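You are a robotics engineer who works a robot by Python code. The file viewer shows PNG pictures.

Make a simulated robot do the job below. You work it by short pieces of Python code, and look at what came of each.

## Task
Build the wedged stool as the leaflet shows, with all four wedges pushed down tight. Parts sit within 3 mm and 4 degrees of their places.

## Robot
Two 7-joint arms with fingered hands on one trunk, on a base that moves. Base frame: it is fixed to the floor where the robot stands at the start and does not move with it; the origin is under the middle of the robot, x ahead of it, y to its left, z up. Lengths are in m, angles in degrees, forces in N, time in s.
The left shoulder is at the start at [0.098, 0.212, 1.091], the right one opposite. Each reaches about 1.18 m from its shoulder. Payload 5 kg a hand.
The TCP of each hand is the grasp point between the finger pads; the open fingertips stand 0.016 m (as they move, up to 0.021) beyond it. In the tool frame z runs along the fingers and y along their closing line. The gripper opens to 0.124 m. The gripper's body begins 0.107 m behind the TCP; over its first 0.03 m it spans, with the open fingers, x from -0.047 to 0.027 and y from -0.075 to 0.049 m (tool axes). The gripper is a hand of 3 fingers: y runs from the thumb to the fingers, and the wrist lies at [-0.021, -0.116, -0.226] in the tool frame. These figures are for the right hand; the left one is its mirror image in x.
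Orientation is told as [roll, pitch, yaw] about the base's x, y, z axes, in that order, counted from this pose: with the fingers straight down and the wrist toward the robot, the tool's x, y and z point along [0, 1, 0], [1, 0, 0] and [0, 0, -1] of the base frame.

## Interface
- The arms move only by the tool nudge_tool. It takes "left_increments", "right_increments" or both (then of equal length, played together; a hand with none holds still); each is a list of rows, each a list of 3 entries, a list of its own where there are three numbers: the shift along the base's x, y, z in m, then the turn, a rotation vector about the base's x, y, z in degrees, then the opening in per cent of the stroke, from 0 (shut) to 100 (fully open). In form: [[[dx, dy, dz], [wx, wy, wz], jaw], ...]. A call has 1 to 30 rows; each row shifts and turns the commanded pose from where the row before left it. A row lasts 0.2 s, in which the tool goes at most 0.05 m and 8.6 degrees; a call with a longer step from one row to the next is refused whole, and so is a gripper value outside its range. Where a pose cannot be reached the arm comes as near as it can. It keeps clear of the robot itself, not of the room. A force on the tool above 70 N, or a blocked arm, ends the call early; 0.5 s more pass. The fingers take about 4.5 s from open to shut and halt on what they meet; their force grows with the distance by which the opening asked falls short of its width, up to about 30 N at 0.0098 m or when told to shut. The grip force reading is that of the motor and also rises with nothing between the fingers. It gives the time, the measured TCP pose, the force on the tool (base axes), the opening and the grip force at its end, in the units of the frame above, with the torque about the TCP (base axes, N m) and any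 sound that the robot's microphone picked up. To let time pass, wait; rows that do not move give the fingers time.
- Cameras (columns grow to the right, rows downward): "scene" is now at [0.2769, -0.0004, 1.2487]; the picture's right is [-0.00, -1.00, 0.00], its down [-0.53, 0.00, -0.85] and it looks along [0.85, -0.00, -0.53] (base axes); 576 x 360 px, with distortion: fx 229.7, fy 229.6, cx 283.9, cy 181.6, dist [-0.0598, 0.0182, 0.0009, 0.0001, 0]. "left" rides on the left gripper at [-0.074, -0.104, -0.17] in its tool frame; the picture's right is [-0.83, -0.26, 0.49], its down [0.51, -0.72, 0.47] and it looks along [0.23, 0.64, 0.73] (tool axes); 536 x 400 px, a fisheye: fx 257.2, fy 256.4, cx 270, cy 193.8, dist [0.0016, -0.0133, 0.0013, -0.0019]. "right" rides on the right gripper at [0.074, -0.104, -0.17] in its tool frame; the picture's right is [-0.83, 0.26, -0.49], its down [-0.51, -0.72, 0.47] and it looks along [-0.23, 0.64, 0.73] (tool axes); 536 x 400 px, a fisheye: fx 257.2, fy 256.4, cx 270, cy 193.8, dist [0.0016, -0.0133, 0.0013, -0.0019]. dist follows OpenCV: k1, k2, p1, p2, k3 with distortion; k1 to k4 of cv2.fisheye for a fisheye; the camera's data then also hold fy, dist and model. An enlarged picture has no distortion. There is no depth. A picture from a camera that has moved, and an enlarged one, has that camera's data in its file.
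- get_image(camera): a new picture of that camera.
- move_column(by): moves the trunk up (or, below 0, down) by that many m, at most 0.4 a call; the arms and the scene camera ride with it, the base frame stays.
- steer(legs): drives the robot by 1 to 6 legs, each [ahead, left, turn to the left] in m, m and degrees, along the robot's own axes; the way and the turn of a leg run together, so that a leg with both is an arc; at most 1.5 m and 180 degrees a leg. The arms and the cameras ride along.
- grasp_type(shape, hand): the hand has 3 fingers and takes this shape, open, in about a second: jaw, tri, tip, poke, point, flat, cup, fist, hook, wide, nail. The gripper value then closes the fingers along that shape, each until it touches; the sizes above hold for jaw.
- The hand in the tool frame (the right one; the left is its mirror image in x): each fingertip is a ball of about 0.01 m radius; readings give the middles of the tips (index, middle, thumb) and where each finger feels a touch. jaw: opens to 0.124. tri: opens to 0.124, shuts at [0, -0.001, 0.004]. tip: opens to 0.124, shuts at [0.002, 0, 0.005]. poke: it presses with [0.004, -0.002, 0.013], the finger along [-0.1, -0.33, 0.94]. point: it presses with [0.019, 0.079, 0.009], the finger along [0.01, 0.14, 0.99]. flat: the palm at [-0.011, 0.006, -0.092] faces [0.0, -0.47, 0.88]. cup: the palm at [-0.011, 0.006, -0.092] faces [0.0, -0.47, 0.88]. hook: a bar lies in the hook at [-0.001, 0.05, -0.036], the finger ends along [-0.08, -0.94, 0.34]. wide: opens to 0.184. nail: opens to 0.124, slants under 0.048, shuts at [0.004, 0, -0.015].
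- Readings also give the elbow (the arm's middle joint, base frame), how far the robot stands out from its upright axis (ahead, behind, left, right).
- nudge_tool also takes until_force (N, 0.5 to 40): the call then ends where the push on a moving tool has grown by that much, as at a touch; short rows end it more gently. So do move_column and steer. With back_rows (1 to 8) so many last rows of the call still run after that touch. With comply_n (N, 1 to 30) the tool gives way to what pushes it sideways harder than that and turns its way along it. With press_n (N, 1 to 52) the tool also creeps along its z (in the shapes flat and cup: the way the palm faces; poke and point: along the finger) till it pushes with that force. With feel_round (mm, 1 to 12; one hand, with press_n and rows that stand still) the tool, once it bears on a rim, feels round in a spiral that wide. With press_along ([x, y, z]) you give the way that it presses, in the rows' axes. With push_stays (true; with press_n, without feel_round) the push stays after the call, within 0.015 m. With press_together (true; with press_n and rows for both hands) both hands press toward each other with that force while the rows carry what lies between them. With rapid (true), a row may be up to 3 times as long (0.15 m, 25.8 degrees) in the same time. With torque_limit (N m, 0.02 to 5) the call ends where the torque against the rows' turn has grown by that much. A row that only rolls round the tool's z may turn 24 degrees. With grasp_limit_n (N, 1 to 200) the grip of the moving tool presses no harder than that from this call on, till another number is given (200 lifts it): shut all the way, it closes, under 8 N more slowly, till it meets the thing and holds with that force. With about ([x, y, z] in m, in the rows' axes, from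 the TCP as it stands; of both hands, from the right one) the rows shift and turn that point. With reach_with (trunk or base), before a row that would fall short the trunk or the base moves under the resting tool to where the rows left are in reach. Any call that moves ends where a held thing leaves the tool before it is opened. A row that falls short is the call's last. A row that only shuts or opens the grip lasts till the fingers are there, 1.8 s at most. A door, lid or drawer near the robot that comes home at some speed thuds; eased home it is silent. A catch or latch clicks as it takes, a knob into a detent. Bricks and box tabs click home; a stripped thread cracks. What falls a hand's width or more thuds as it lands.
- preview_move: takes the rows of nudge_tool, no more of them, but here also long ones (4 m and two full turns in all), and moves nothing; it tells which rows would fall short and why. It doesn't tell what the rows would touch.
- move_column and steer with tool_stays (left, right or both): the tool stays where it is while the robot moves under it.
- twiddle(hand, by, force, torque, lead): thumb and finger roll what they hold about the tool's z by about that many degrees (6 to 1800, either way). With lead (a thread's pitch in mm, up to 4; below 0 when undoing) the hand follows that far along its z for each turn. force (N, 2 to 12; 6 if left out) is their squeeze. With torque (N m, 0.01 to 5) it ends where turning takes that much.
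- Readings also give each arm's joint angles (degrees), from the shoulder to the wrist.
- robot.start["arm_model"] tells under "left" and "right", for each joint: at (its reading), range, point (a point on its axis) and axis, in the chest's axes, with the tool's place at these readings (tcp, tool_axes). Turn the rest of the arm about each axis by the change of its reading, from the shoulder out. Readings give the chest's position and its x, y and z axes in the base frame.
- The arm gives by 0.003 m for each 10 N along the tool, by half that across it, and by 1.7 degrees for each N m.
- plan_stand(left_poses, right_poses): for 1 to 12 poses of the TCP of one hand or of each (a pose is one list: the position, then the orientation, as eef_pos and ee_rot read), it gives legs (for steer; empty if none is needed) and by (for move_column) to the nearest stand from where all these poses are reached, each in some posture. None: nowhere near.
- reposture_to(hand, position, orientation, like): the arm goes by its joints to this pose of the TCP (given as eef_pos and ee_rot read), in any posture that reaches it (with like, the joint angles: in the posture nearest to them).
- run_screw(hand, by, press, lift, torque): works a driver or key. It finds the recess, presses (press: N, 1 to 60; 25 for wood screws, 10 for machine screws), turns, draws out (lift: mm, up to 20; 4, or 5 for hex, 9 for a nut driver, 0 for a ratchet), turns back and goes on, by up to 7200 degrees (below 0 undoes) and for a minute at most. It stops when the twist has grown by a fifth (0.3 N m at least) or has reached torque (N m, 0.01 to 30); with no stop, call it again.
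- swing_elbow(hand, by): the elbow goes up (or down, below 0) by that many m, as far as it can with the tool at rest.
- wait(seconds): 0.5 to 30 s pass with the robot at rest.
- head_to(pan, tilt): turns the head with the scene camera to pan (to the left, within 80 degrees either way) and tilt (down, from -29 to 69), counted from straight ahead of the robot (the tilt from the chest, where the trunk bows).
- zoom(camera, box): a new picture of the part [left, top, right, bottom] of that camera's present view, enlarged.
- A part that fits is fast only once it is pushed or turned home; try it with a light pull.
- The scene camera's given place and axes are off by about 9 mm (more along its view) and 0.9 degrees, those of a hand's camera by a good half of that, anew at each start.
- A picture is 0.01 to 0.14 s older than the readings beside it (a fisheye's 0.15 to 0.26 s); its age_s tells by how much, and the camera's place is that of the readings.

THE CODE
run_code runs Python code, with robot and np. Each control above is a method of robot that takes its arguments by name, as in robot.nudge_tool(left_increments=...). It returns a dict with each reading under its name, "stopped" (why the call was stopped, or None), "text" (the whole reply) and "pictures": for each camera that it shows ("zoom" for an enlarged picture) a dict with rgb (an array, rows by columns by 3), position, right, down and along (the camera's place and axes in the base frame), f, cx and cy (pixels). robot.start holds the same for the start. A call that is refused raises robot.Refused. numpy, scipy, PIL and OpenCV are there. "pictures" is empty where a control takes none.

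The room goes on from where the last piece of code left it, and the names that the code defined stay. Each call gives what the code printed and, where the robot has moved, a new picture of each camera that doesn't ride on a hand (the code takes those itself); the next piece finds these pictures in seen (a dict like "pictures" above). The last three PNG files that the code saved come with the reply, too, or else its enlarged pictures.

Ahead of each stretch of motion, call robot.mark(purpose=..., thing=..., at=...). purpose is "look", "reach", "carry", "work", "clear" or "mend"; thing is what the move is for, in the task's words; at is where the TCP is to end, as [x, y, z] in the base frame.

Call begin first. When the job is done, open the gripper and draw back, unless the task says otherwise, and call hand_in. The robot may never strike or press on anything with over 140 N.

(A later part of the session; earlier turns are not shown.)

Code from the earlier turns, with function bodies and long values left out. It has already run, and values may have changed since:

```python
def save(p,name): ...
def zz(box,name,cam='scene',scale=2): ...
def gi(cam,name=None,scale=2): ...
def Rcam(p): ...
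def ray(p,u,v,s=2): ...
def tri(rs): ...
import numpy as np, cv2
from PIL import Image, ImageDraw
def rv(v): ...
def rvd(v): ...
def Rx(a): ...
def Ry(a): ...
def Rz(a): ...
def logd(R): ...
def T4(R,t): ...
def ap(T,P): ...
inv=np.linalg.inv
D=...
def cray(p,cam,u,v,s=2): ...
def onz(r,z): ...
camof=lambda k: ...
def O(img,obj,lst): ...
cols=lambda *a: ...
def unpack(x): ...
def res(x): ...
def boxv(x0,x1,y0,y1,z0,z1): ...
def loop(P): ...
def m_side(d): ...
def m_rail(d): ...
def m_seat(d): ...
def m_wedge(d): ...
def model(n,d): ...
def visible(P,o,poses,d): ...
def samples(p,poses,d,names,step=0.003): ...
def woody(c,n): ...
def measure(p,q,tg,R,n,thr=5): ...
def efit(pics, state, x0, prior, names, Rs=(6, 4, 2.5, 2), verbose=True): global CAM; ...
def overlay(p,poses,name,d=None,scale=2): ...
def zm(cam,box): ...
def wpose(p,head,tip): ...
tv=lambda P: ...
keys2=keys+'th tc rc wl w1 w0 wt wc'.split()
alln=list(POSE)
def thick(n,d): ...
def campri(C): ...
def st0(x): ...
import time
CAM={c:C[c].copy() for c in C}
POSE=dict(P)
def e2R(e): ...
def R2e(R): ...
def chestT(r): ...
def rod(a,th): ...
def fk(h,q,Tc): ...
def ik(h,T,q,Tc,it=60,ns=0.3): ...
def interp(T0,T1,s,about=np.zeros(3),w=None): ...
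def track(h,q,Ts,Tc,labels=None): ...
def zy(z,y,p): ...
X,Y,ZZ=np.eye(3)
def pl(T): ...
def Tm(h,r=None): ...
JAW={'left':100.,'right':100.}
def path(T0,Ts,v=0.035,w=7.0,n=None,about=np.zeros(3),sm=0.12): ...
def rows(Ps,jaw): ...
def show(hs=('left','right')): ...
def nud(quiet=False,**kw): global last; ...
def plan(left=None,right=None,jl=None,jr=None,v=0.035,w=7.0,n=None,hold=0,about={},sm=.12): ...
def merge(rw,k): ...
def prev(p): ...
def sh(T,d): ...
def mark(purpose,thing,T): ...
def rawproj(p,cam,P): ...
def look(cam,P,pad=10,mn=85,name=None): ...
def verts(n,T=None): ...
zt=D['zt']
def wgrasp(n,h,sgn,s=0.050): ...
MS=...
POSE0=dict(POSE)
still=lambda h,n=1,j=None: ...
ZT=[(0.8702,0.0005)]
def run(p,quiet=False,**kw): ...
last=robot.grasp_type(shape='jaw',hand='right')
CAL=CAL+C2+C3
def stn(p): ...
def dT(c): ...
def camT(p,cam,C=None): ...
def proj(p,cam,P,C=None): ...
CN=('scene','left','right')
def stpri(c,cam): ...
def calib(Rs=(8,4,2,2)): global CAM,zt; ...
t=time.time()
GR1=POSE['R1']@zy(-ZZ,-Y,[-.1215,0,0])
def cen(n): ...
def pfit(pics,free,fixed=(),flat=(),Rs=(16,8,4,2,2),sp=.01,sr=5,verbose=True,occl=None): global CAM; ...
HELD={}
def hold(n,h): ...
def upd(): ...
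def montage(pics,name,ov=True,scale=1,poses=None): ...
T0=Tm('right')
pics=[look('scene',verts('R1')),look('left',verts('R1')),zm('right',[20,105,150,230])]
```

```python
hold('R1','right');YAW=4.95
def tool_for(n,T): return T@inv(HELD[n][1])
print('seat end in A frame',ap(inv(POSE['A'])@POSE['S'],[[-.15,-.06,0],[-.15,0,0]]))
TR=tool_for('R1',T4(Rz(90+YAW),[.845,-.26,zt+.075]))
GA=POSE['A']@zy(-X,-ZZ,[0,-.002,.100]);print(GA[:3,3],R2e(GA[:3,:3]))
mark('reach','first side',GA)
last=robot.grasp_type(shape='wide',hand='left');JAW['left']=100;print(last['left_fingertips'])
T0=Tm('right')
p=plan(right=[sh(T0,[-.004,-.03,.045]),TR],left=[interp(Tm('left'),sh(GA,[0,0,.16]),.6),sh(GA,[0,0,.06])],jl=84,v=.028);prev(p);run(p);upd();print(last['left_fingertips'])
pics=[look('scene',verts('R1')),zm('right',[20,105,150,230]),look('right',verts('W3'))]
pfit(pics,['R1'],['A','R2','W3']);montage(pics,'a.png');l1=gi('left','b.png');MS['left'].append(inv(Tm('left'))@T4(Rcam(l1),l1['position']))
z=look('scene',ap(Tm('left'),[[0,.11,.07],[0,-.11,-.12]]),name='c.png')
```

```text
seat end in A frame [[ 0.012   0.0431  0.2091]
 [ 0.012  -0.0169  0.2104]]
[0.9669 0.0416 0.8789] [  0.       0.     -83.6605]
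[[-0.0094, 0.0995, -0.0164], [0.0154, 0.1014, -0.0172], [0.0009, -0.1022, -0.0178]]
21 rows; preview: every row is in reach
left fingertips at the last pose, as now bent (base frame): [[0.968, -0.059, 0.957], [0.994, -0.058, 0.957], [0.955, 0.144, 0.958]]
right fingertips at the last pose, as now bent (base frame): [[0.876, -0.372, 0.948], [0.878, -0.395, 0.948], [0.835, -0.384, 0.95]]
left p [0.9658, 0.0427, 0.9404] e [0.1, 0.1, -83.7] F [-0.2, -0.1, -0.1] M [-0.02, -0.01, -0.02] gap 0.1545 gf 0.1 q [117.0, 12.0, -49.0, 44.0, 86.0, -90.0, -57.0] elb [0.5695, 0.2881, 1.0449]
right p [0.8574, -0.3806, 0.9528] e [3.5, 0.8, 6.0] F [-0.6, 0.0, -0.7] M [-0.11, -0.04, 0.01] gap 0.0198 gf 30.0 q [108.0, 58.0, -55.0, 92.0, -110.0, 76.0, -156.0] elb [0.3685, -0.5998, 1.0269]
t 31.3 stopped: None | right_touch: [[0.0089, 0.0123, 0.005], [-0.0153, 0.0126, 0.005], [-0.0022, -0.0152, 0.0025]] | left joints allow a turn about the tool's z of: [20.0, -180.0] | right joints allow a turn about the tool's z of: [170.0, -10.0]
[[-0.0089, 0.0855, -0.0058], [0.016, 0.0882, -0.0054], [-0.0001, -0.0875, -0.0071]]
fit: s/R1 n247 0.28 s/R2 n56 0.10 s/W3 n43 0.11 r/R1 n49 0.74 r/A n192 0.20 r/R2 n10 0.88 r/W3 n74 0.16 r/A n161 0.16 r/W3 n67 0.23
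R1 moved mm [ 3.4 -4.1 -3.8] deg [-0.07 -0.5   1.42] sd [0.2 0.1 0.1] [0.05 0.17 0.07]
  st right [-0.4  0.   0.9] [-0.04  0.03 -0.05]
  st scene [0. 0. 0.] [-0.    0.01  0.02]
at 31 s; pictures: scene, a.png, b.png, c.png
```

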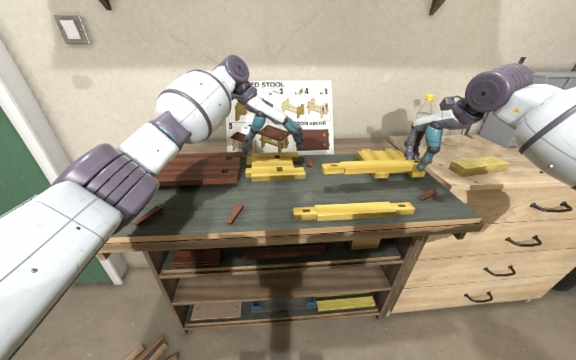

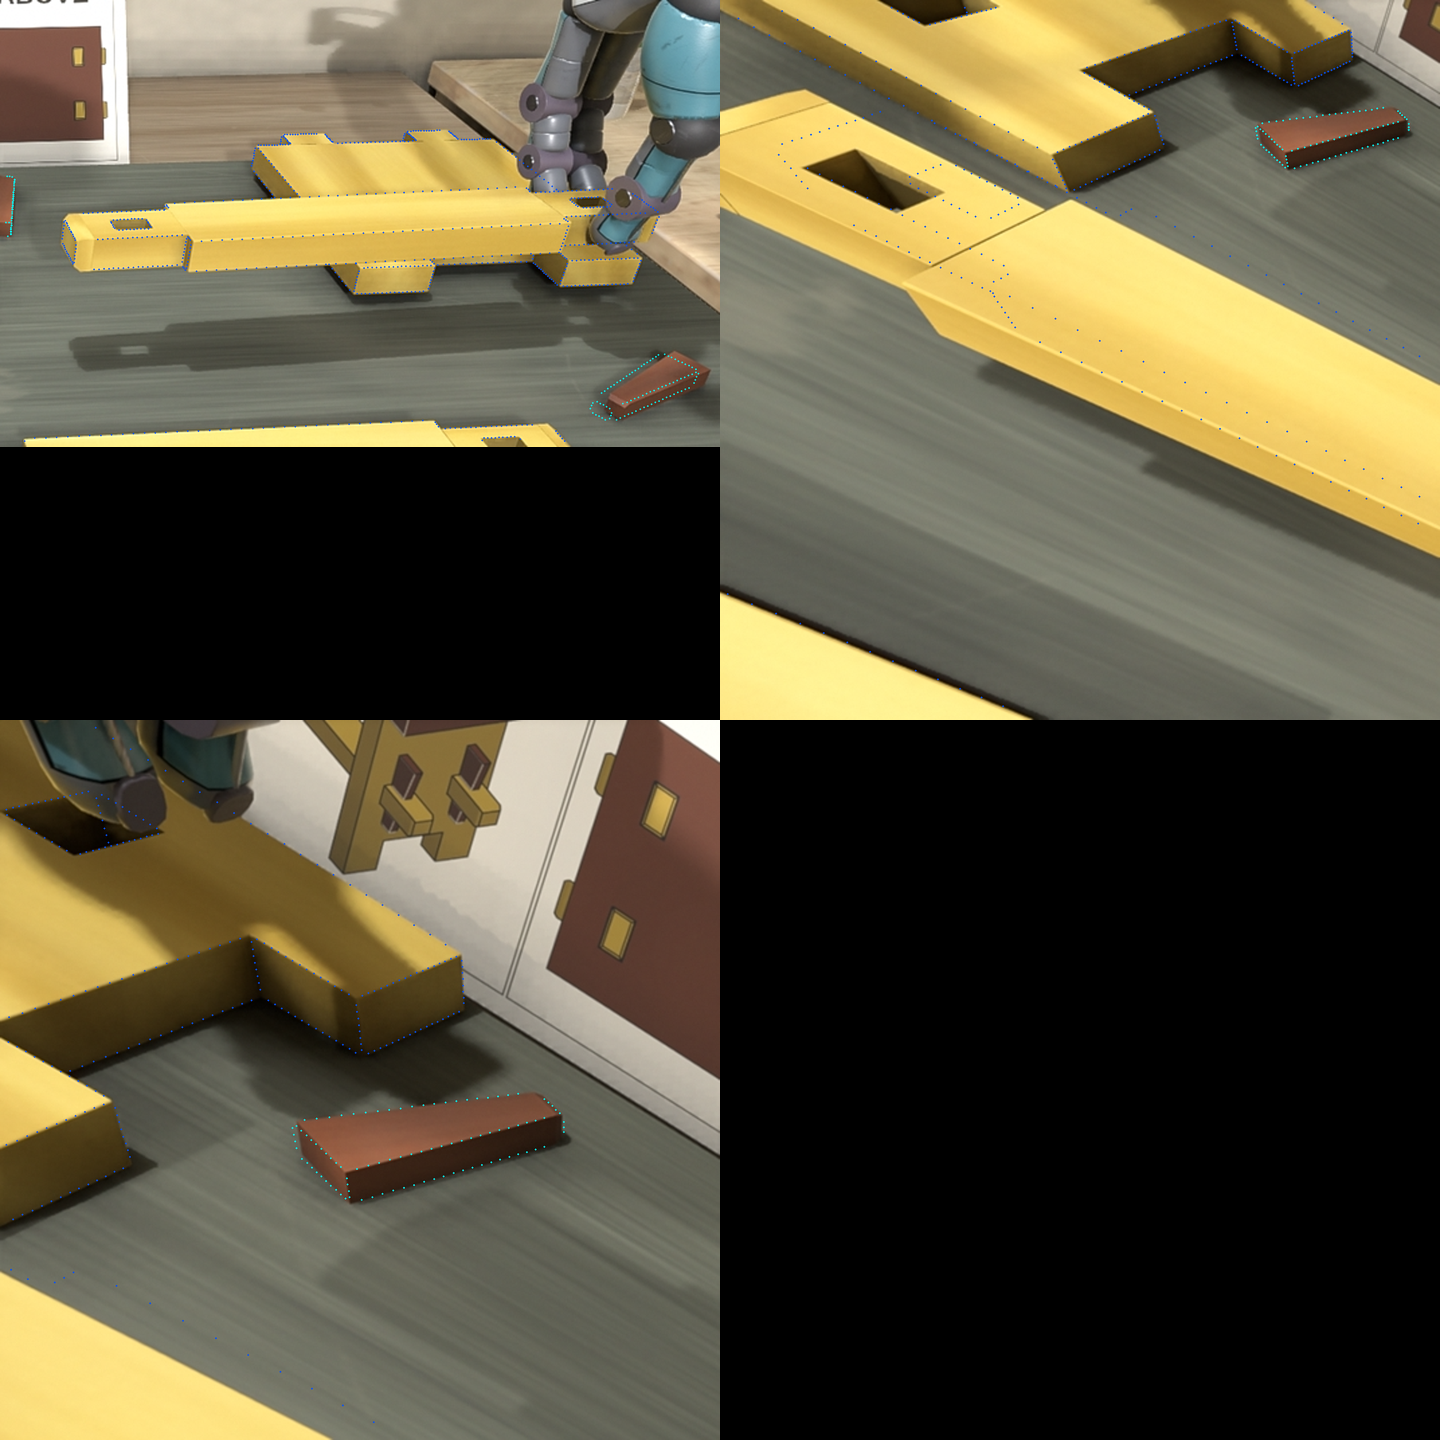

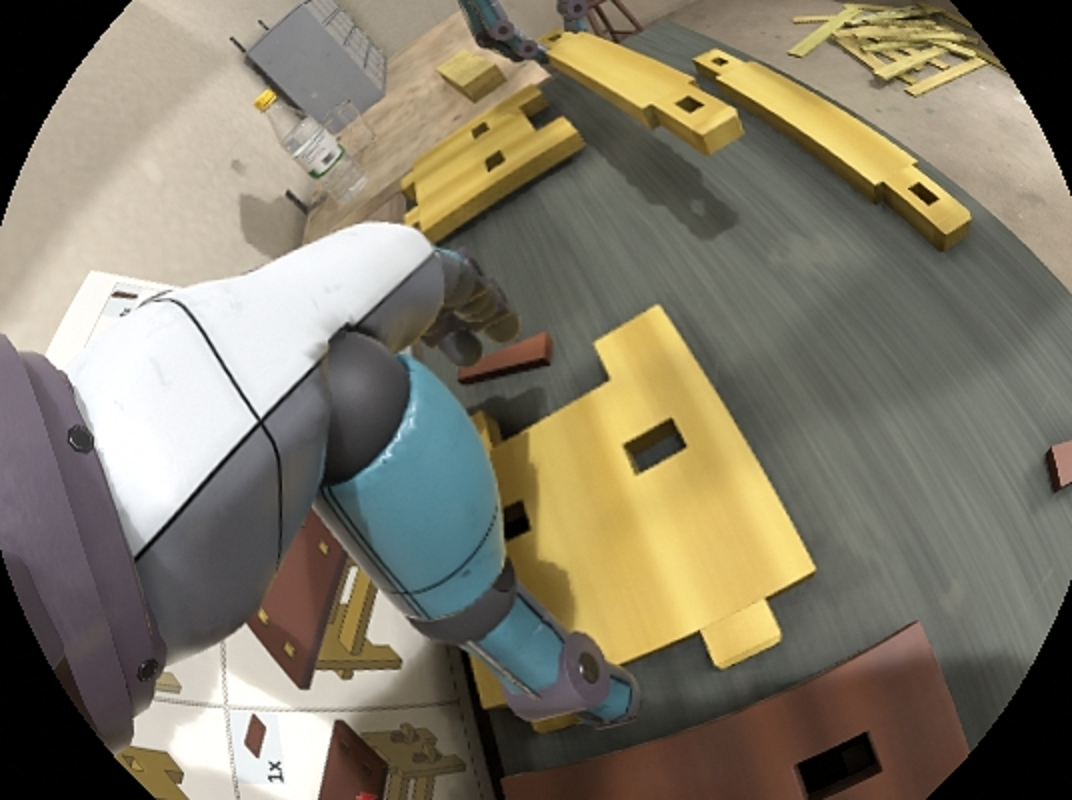

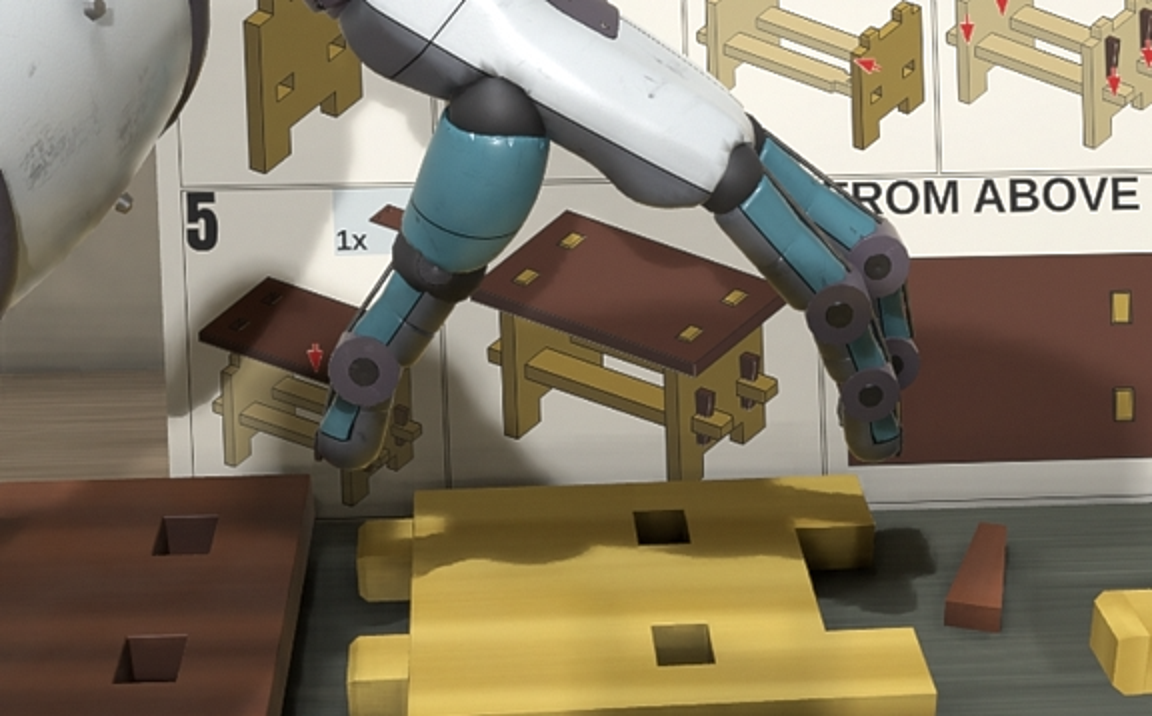

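```python
upd()
pics=[look('scene',verts('R1')),zm('right',[5,90,150,230]),zm('right',[150,180,270,290]),look('left',verts('R1')),look('left',verts('R2'))]
pfit(pics,['R1','W4'],['A','R2','W3','B'],flat=['W4'],Rs=(50,30,16,8,4,2,2));montage(pics[:4],'a.png')
print(inv(Tm('right'))@POSE['R1'],HELD['R1'][1],sep='\n')
```

```text
fit: s/R1 n249 0.26 s/W4 n67 0.08 s/R2 n56 0.13 s/W3 n41 0.14 s/B n219 0.17 r/R1 n186 0.15 r/A n330 0.15 r/R2 n11 0.75 r/W3 n72 0.16 r/B n151 0.16 r/R1 n60 0.22 r/B n18 0.18 l/R1 n254 0.24 l/R2 n97 0.43 l/B n63 0.36 l/R1 n100 0.17 l/R2 n270 0.24
R1 moved mm [-6.5 -0.3  1.2] deg [0.67 0.26 2.99] sd [0.  0.1 0.1] [0.02 0.08 0.01]
W4 moved mm [ 2.  -7.3 -0. ] deg [-0.    0.   -0.37] sd [ 0.2  0.3 10. ] [5.   5.   0.22]
  st left [-3.  -1.1  0.3] [ 0.03 -0.26 -0.27]
  st right [-0.5  0.   0.7] [-0.11  0.03 -0.01]
  st scene [-0.   0.1  0. ] [-0.01  0.01 -0.  ]
[[ 0.9981 -0.035   0.0503  0.1212]
 [-0.0345 -0.9994 -0.0091 -0.0055]
 [ 0.0506  0.0073 -0.9987  0.0128]
 [ 0.      0.      0.      1.    ]]
[[ 0.9979  0.0169  0.0622  0.1208]
 [ 0.0178 -0.9998 -0.0126  0.001 ]
 [ 0.062   0.0136 -0.998   0.0139]
 [ 0.      0.      0.      1.    ]]
at 31 s; pictures: a.png
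```

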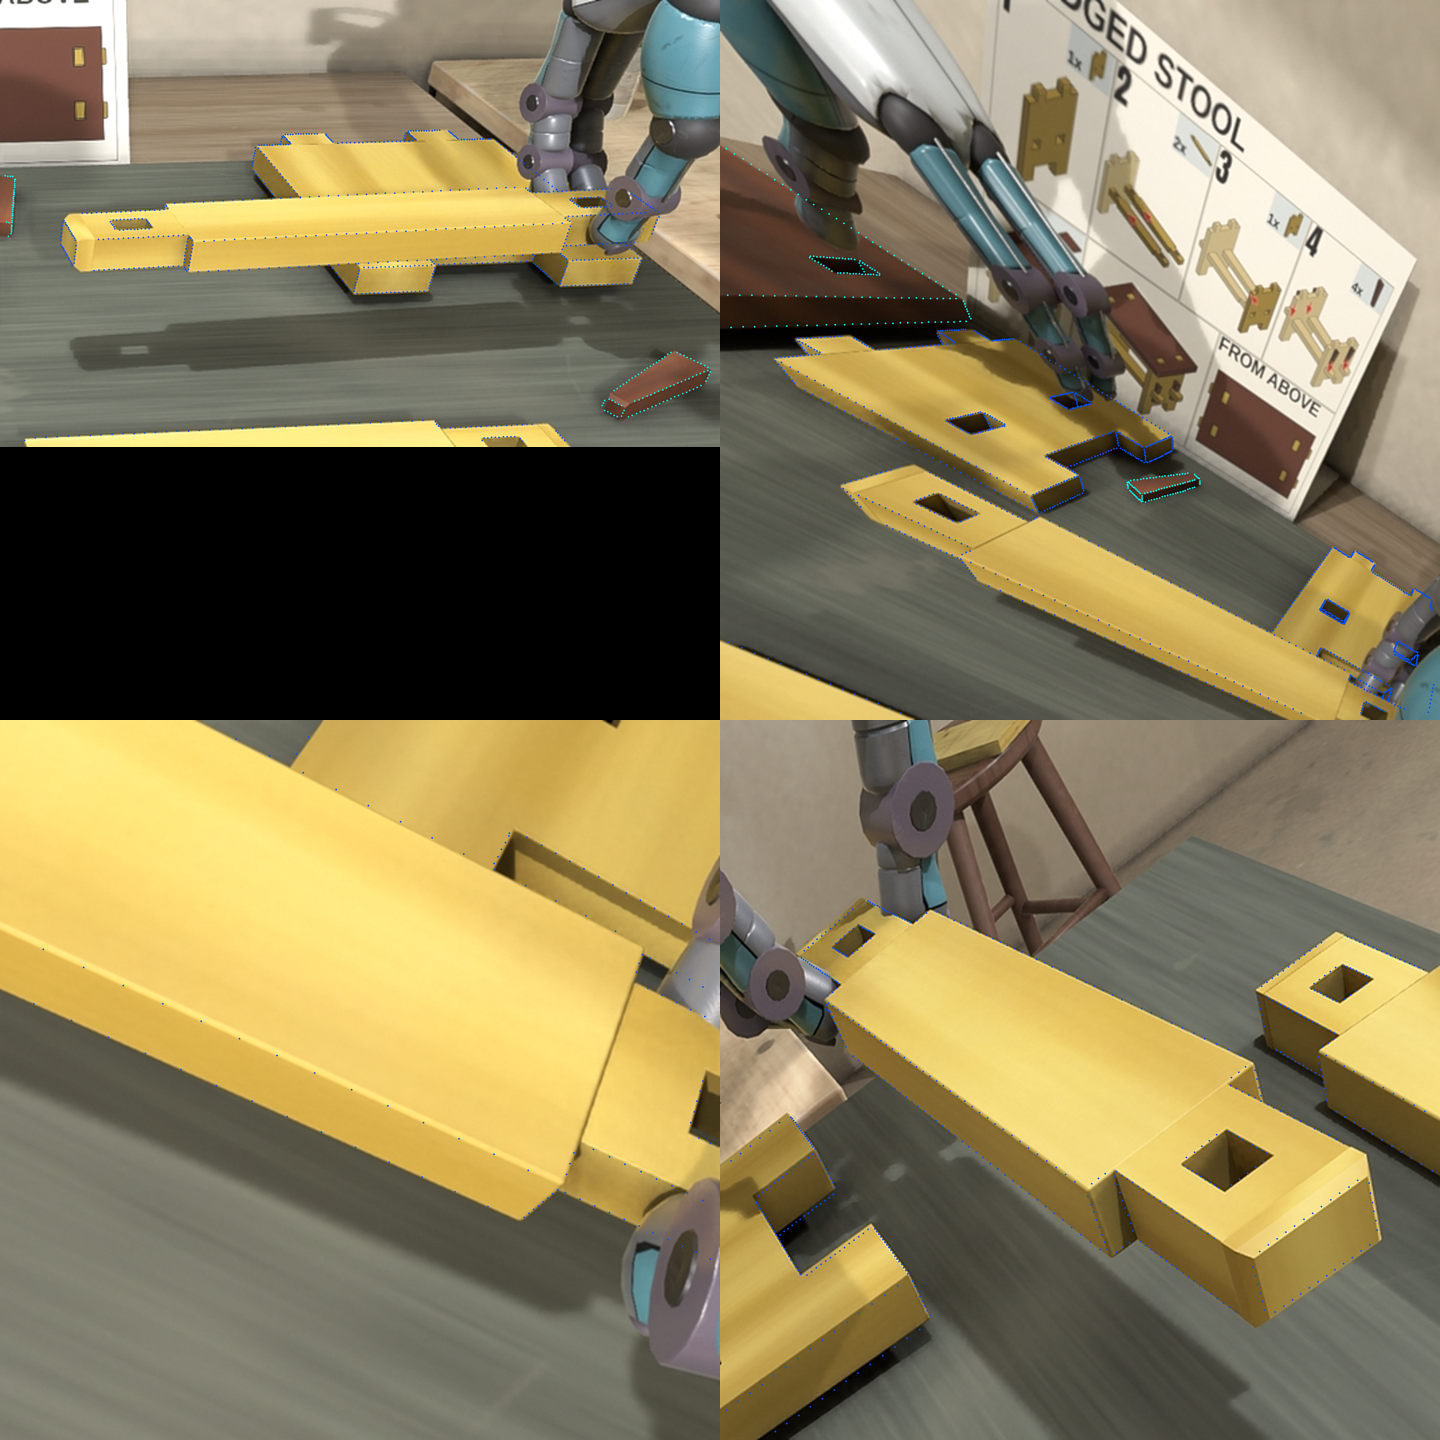

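```python
hold('R1','right')
C4=[zm('left',[250,145,415,340]),look('left',verts('R2')),look('left',verts('B')),zm('left',[340,280,500,400]),look('left',verts('W3'))]
C4[0]['mask']=[]
C5=[look('right',verts('A')),look('right',verts('W3'))]
for p in C4+C5:p['objs']=[n for n in alln if n not in('W4','R1')]
CAL=CAL+C4+C5
import io,contextlib
calib((6,3,2))
montage(C4[:4],'a.png')
```

```text
fit: s/A n39 0.12 s/R1 n205 0.34 s/S n333 0.26 s/W2 n16 0.29 s/A n322 0.15 s/R1 n89 0.17 s/S n39 0.28 s/W3 n74 0.11 s/B n367 0.14 s/W4 n70 0.12 s/R1 n148 0.18 s/S n101 0.23 s/W1 n68 0.17 s/A n80 0.17 s/R1 n138 0.17 s/R2 n76 0.14 s/S n25 0.40 s/W2 n68 0.11 s/A n47 0.11 s/B n146 0.12 s/R2 n276 0.24 s/W3 n12 0.24 s/W4 n70 0.08 l/A n397 0.11 l/R1 n82 0.06 l/S n97 0.12 l/W3 n59 0.19 l/A n177 0.10 l/R1 n258 0.13 l/S n205 0.15 l/W1 n50 0.24 l/W2 n69 0.04 l/A n195 0.15 l/R1 n98 0.23 l/S n206 0.15 r/A n385 0.14 r/R1 n87 0.10 r/S n131 0.16 r/W3 n73 0.30 r/A n50 0.08 r/R1 n10 0.14 r/R2 n256 0.09 r/W3 n21 0.07 r/W4 n68 0.10 r/B n324 0.13 r/R2 n60 0.12 r/W3 n53 0.12 r/W4 n70 0.12 l/R1 n67 0.29 l/W1 n67 0.24 l/R1 n35 0.21 l/W2 n51 0.24 l/A n11 0.18 l/B n373 0.08 l/R2 n113 0.12 l/W3 n73 0.09 l/W4 n67 0.10 l/A n388 0.17 l/B n374 0.08 l/R1 n68 0.27 l/R2 n270 0.11 l/S n80 0.09 l/W3 n73 0.11 l/W4 n68 0.17 r/A n385 0.21 r/R1 n276 0.20 r/S n362 0.14 r/W1 n61 0.11 r/W2 n69 0.26 r/W3 n72 0.18 r/A n203 0.18 r/R1 n170 0.17 r/S n359 0.14 r/W1 n61 0.11 r/A n377 0.16 r/R1 n13 0.16 r/S n130 0.16 r/W3 n65 0.10 r/A n85 0.21 r/W3 n65 0.19 r/W4 n28 0.23 r/R2 n210 0.10 r/W4 n34 0.13 r/B n170 0.15 r/A n158 0.18 r/R1 n261 0.11 r/S n347 0.15 r/W2 n52 0.15 r/A n370 0.15 r/S n123 0.18 r/W3 n66 0.16 r/R2 n106 0.07 r/A n151 0.50 r/R1 n136 0.16 r/S n369 0.22 r/W1 n49 0.25 r/R1 n117 0.19 r/S n101 0.09 r/W1 n19 0.25 r/A n11 0.09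 r/R1 n79 0.24 r/W2 n42 0.21 r/R2 n207 0.11 l/A n256 0.16 l/W3 n65 0.11 l/R2 n271 0.10 l/B n303 0.19 l/A n62 0.25 l/S n115 0.37 l/A n34 0.18 l/W3 n65 0.25 r/A n346 0.21 r/S n100 0.20 r/W3 n74 0.15 r/A n163 0.15 r/W3 n67 0.18
{'W': 170.6, 'H': 170.2, 'T': 17.5, 'hy': 45.1, 'hz': 79.1, 'hw': 28.9, 'hh': 19.1, 'nw': 40.2, 'nh': 30.0, 'ty': 45.1, 'tw': 30.3, 'L': 157.5, 'Ls': 100.9, 'Wr': 42.0, 'Tr': 17.5, 'Wt': 28.3, 's0': 116.4, 's1': 135.4, 'ws': 10.9, 'rcl': 7.8, 'SL': 150.3, 'SW': 95.1, 'ST': 17.0, 'sx': 110.2, 'sy': 45.0, 'shx': 19.6, 'shy': 30.7, 'zt': 870.2, 'th': 20.2, 'tc': 1.6, 'rc': 1.8, 'wl': 70.5, 'w1': 20.2, 'w0': 10.1, 'wt': 9.9, 'wc': 1.4}
scene [-2.6  6.2 -9.4] [ 0.19 -0.27 -0.65]
left [-7.3  1.7  2. ] [-0.56  0.6   0.01]
right [1.9 1.  0.7] [ 0.25 -0.1  -0.12]
('left', 0.5004, 0.2059, 1.2947) [-0.   0.2  0. ] [-0.13  0.07  0.28]
('left', 0.8806, 0.1369, 1.1113) [-0.4 -0.1  0.1] [ 0.04  0.03 -0.28]
('right', 0.5067, -0.2524, 1.3595) [-0.3  0.2 -0.2] [ 0.05 -0.03  0.06]
('right', 0.6981, 0.1639, 1.1056) [ 0.5 -0.  -0.3] [-0.02  0.1  -0.04]
('right', 0.7341, -0.1712, 1.1121) [ 0.6 -0.   0.8] [ 0.03 -0.04 -0.01]
('right', 0.7401, -0.1759, 1.0357) [-0.4 -0.4 -0.7] [ 0.04 -0.06 -0.  ]
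('right', 0.7505, -0.3278, 1.1308) [-0.3  0.3  0.3] [-0.06  0.02 -0.03]
('scene', 0.2769, -0.0004, 1.2487) [-0.  0. -0.] [ 0.   -0.   -0.01]
[np.float64(0.0014093091669383666), np.float64(0.0004195056533906563), np.float64(-0.0017144874721579785)]
A [ 0.9792 -0.0555  0.8789] [-0.8  2.   0. ]
B [ 0.8946 -0.3693  0.8871] [-1.   2.2  0.1]
R1 [0.8001 0.2189 0.8789] [-0.5  2.1  0. ]
R2 [ 0.7231 -0.1781  0.8789] [-0.7  2.2  0. ]
S [0.9263 0.3012 0.891 ] [-0.5  2.  -0. ]
W1 [0.7326 0.3299 0.8751] [-0.3  2.1  0. ]
W2 [0.7458 0.118  0.8751] [-0.5  2.2  0. ]
W3 [ 0.9709 -0.0837  0.8751] [-0.7  2.1  0. ]
W4 [ 0.8844 -0.2459  0.8751] [-0.8  2.1  0. ]
at 31 s; pictures: a.png
```

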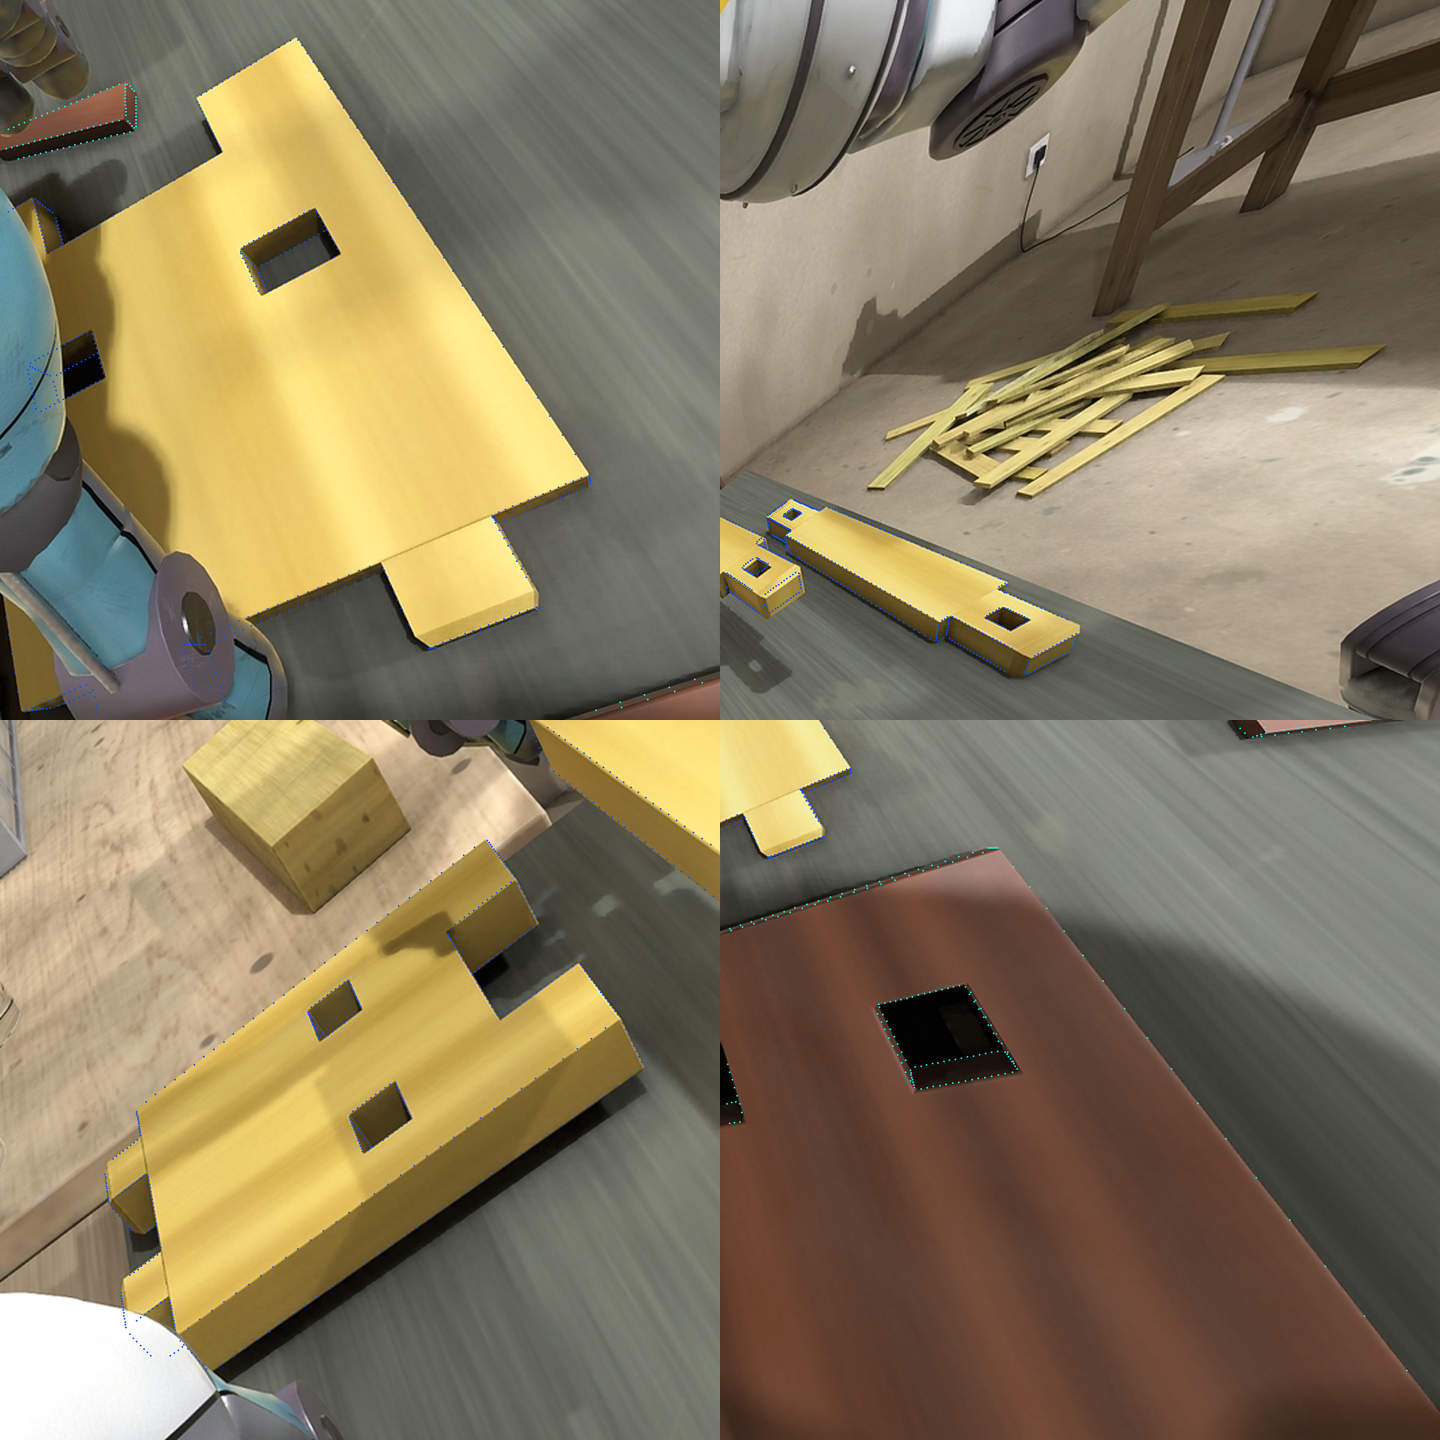

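```python
GA=POSE['A']@zy(-X,-ZZ,[0,-.002,.100]);GA[2,3]=zt+.0095;GA[:3,:3]=GA[:3,:3]@Rx(-.5)
mark('reach','first side',GA)
run(plan(left=[sh(GA,[0,0,.035]),sh(GA,[0,0,.018])],v=.02,jl=82),quiet=True)
run(plan(left=GA,v=.008),until_force=4);print(last['left_fingertips'])
if Tm('left')[2,3]<GA[2,3]+.003:
    nud(left_increments=still('left',3,0));print(last['left_fingertips'])
z=look('scene',verts('A'),name='a.png');z=look('right',ap(POSE['A'],[[0,0,.03],[.03,0,.03]]),name='b.png')
```

```text
left p [0.9676, 0.0441, 0.8787] e [0.0, -1.0, -83.6] F [0.4, 0.2, 0.1] M [-0.02, -0.01, 0.02] gap 0.1497 gf 0.1 q [113.0, 13.0, -50.0, 44.0, 86.0, -86.0, -59.0] elb [0.5609, 0.2975, 1.01]
t 33.7 stopped: None | right_touch: [[0.0089, 0.0126, 0.0053], [-0.0155, 0.0122, 0.0049], [-0.0001, -0.016, 0.0034]] | left joints allow a turn about the tool's z of: [20.0, -180.0]
[[-0.0092, 0.0852, -0.0037], [0.0158, 0.0856, -0.0038], [0.0005, -0.0862, -0.004]]
left p [0.9673, 0.0446, 0.8825] e [-0.1, -1.2, -83.8] F [1.6, 0.0, 8.1] M [-0.11, 0.01, -0.08] gap 0.1349 gf 30.3 q [113.0, 13.0, -49.0, 44.0, 86.0, -86.0, -59.0] elb [0.5627, 0.2922, 1.0125]
t 35.9 stopped: None | left_mean force: [0.58, -0.99, 3.96] | left_touch: [[-0.0084, 0.0694, -0.0038], [0.0149, 0.0712, 0.0053], [0.0002, -0.0698, -0.005]] | right_mean force: [-0.07, 0.09, -1.1] | right_touch: [[0.0093, 0.0117, 0.0033], [-0.0154, 0.0118, 0.0053], [0.0001, -0.016, 0.0044]] | left joints allow a turn about the tool's z of: [20.0, -180.0]
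[[-0.0094, 0.0765, 0.0001], [0.0155, 0.0766, 0.0038], [0.0003, -0.0785, -0.0009]]
at 36 s; pictures: scene, a.png, b.png
```

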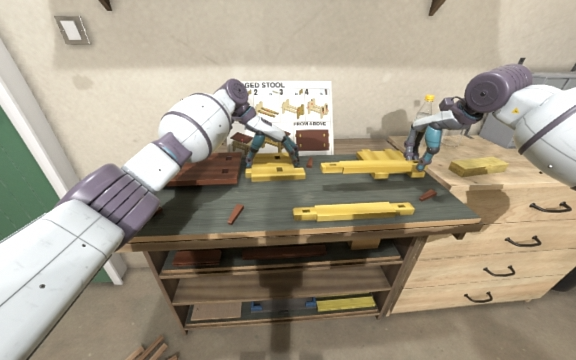

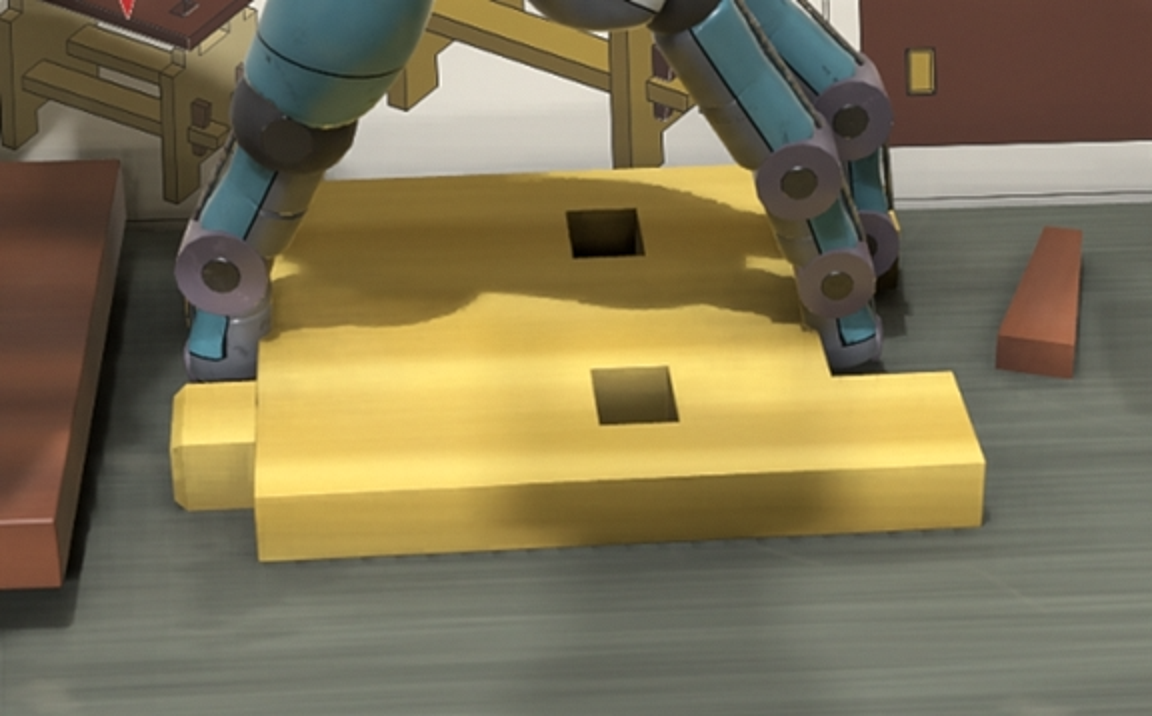

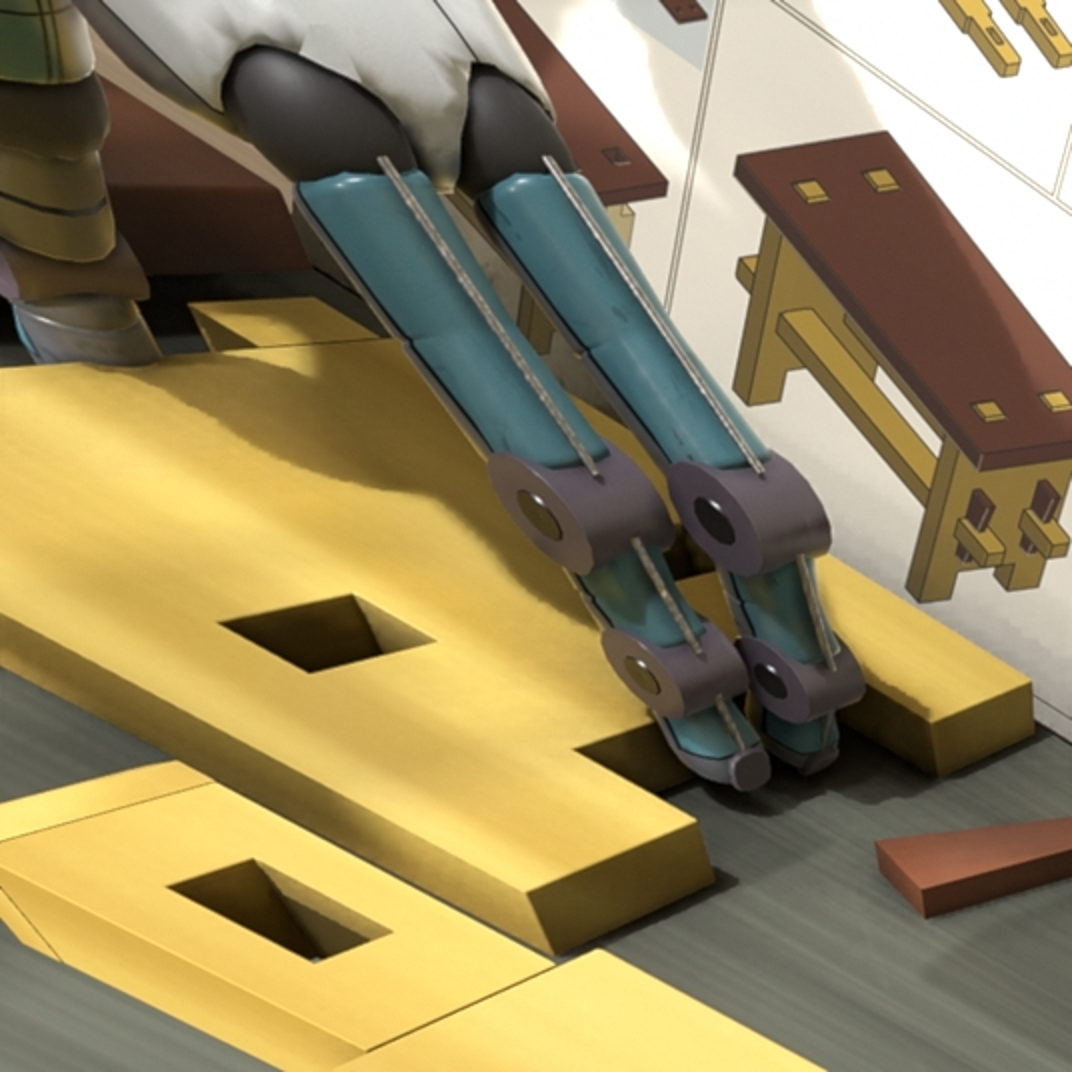

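```python
hold('A','left');T0=Tm('left')
mark('carry','first side',np.array([.785,.0,.972]))
run(plan(left=sh(T0,[-.003,0,.018]),v=.006,hold=4));upd();print(last['left_fingertips'])
pics=[look('scene',verts('A')),look('right',verts('A')),look('left',ap(POSE['A'],[[0,-.085,0],[0,-.085,.19],[0,0,0],[0,0,.19]]))]
pfit(pics,['A','R1'],['S','W3'],Rs=(30,16,8,4,2,2));montage(pics,'a.png');print(inv(Tm('left'))@POSE['A'],HELD['A'][1],sep='\n')
```

```text
left p [0.9644, 0.0435, 0.8961] e [-0.3, -0.8, -83.7] F [-0.5, 0.4, -2.7] M [0.01, -0.01, -0.02] gap 0.1323 gf 30.1 q [114.0, 13.0, -49.0, 45.0, 86.0, -87.0, -58.0] elb [0.5613, 0.2973, 1.018]
t 37.8 stopped: None | left_mean force: [-0.17, 0.27, -2.59] | left_touch: [[-0.0095, 0.0712, -0.0035], [0.015, 0.0711, 0.0045], [-0.0015, -0.0691, -0.0047]] | right_mean force: [-0.02, 0.12, -0.68] | right_touch: [[0.0086, 0.0122, 0.0049], [-0.0148, 0.0126, 0.0046], [-0.0005, -0.0163, 0.0047]] | left joints allow a turn about the tool's z of: [20.0, -180.0]
[[-0.009, 0.078, -0.0002], [0.0155, 0.0767, 0.0044], [-0.0009, -0.0769, -0.0001]]
fit: s/A n232 0.18 s/S n53 0.45 s/W3 n74 0.11 r/A n297 0.17 r/R1 n35 0.11 r/S n58 0.28 r/W3 n74 0.15 l/A n231 0.23 l/S n29 1.16
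A moved mm [-0.8 -0.7 -0.9] deg [-0.58 -0.48  0.46] sd [0.1 0.  0.1] [0.03 0.03 0.03]
R1 moved mm [ -8.8 -25.7  24.4] deg [  1.03 -16.24  -2.4 ] sd [2.9 1.7 4.3] [1.75 2.43 0.74]
  st left [ 0.  -1.1  1.5] [0.07 0.03 0.07]
  st right [-0.  -0.4 -0.2] [0.07 0.03 0.03]
  st scene [ 0.  -0.1  0.1] [ 0.01 -0.01 -0.01]
[[-0.0089  0.9999 -0.0096  0.0008]
 [ 0.01   -0.0095 -0.9999  0.1013]
 [-0.9999 -0.009  -0.0099  0.0056]
 [ 0.      0.      0.      1.    ]]
[[-0.0017  1.     -0.0016  0.001 ]
 [ 0.0209 -0.0016 -0.9998  0.1007]
 [-0.9998 -0.0018 -0.0209  0.0057]
 [ 0.      0.      0.      1.    ]]
at 38 s; pictures: scene, a.png
```

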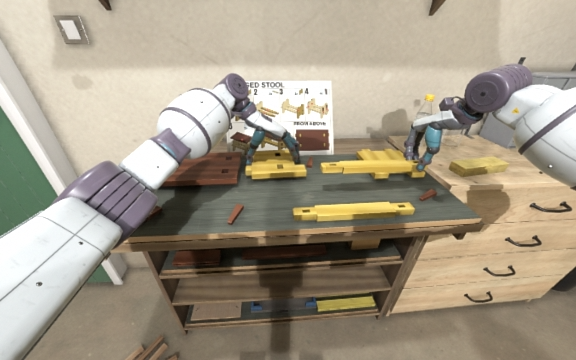

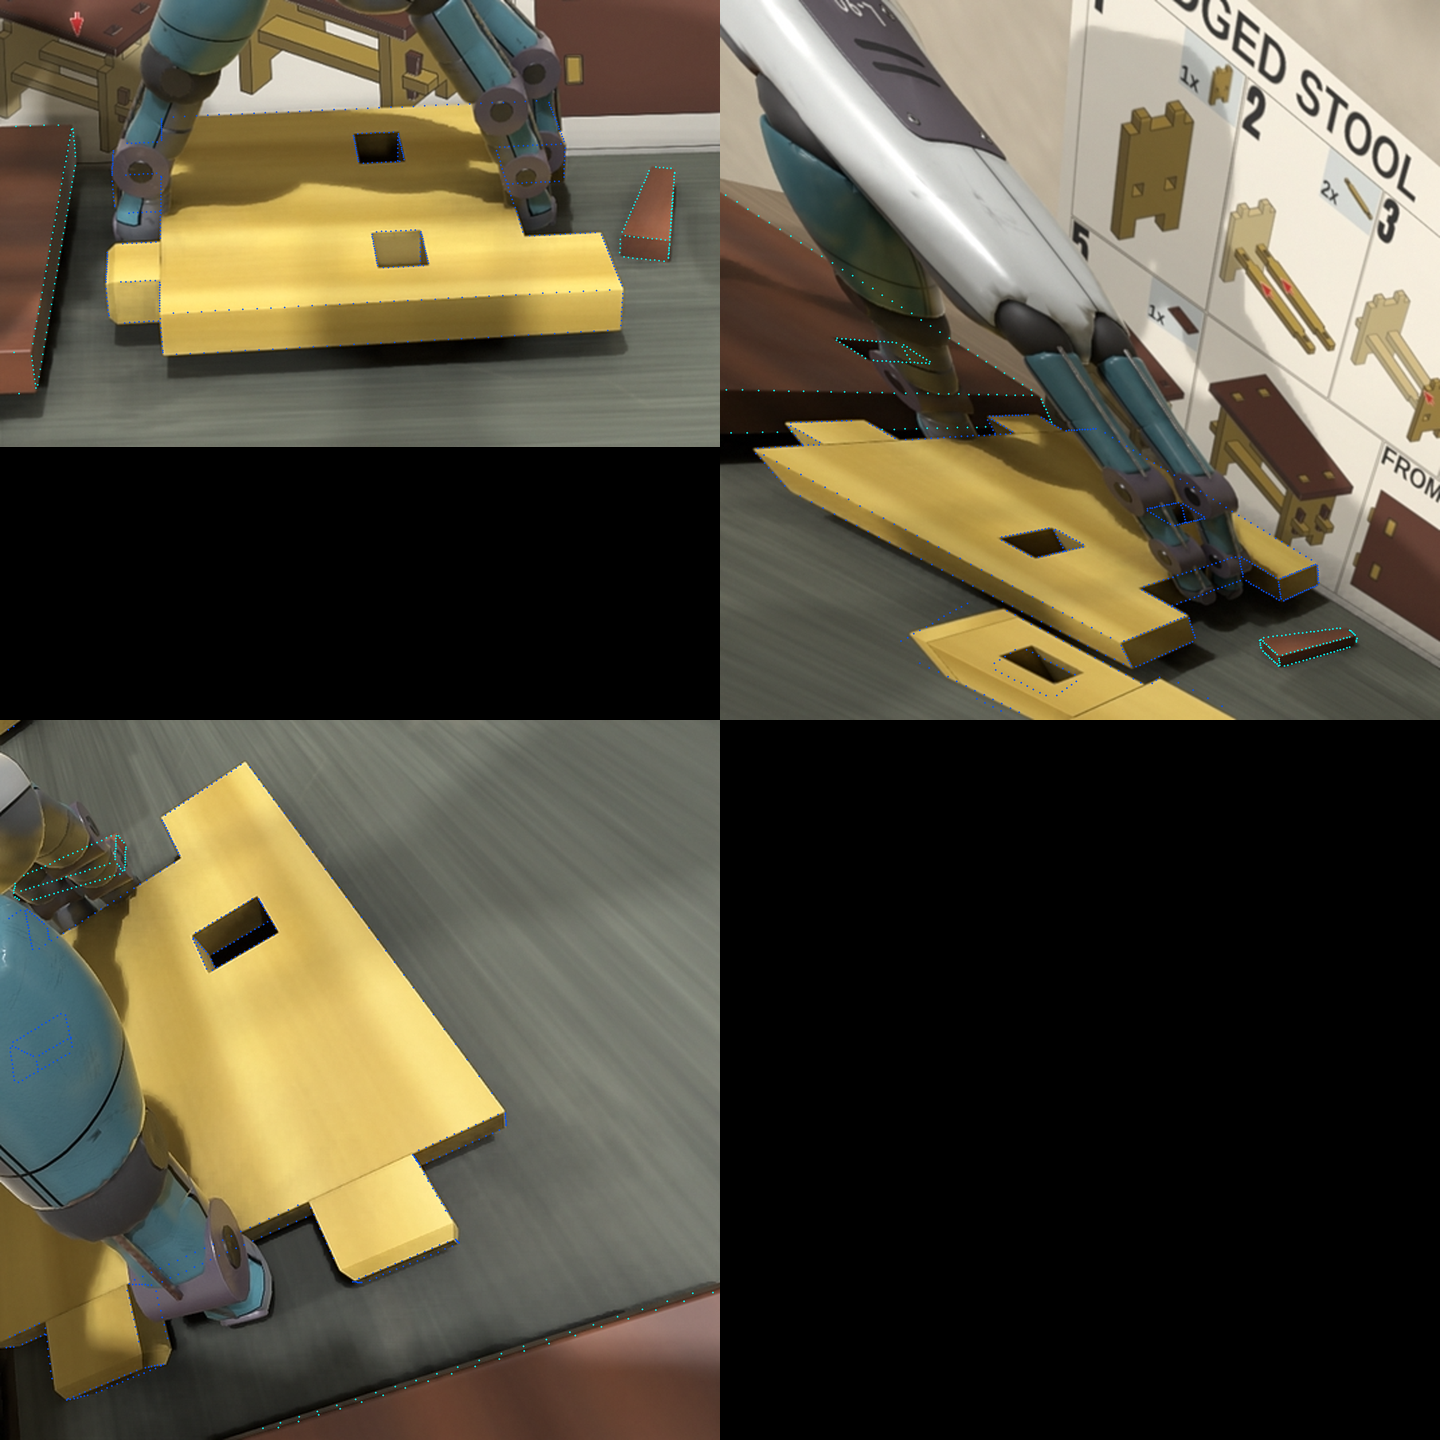

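```python
hold('A','left');upd()
TA=T4(Rz(90+YAW),[.782,.003,zt]);HA=tool_for('A',TA);T0=Tm('left')
w=logd(HA[:3,:3]@T0[:3,:3].T);a=np.linalg.norm(w);k=w/a
if k@[0,1,1]<0: k=-k;a=360-a
print(k,a)
pos=lambda s:np.array([np.interp(s,[0,.25,.6,1],v) for v in ([.93,.88,.83,HA[0,3]],[.05,.08,.07,HA[1,3]+.015],[.965,1.02,1.045,1.02])])
W=[T4(rvd(k*a*s)@T0[:3,:3],pos(s)) for s in np.linspace(0,1,9)]+[sh(HA,[0,0,.008])]
Ps=path(T0,W,.025,6.5)
for T in Ps[::3]:
    v=verts('A',T@HELD['A'][1]);vs=np.concatenate([v[::2]*(1-t)+v[1::2]*t for t in np.linspace(0,1,8)])
    print(T[:3,3],'low %.3f'%(v[:,2].min()-zt),'maxx %.3f'%v[:,0].max(),'rail %.3f'%np.linalg.norm(vs[:,None]-verts('R1')[None],axis=2).min())
p=plan(left=W,v=.025,w=6.5);t=prev(p)
track('left',last['left_joint angles'],W[::3],chestT(last))
```

```text
[-0.0741  0.7047  0.7057] 178.80634619907684
[0.9644 0.0435 0.8961] low 0.012 maxx 1.061 rail 0.082
[0.9423 0.0477 0.9403] low 0.056 maxx 1.039 rail 0.055
[0.9165 0.0581 0.9798] low 0.083 maxx 1.025 rail 0.054
[0.8952 0.0709 1.0033] low 0.082 maxx 1.013 rail 0.082
[0.8756 0.079  1.0221] low 0.076 maxx 0.991 rail 0.110
[0.8603 0.0761 1.0298] low 0.061 maxx 0.961 rail 0.125
[0.8451 0.0729 1.0373] low 0.051 maxx 0.929 rail 0.136
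[0.8303 0.068  1.0422] low 0.044 maxx 0.936 rail 0.139
[0.8169 0.0572 1.0382] low 0.036 maxx 0.934 rail 0.133
[0.8039 0.0445 1.0316] low 0.034 maxx 0.919 rail 0.124
[0.7909 0.0318 1.0249] low 0.040 maxx 0.893 rail 0.118
[0.7815 0.0157 1.0015] low 0.030 maxx 0.868 rail 0.109
35 rows; preview: every row is in reach
left fingertips at the last pose, as now bent (base frame): [[0.791, 0.009, 0.902], [0.767, 0.003, 0.903], [0.782, 0.007, 1.057]]
left 0 q [118.  20. -56.  56.  95. -87. -50.] err 0.000/0.000 margin 28/28 elbow [0.56 0.35 1.05] wr [0.94 0.17 1.19]
left 1 q [125.  30. -72.  60. 119. -85.  13.] err 0.000/0.000 margin 30/28 elbow [0.53 0.42 1.1 ] wr [0.92 0.25 1.21]
left 2 q [118.  43. -70.  84. 122. -72.  85.] err 0.000/0.000 margin 42/31 elbow [0.47 0.51 1.06] wr [0.83 0.27 1.16]
left 3 q [114.  48. -74. 101. 115. -56. 139.] err 0.000/0.000 margin 33/33 elbow [0.44 0.55 1.03] wr [0.74 0.23 1.1 ]
at 38 s; pictures: scene
```

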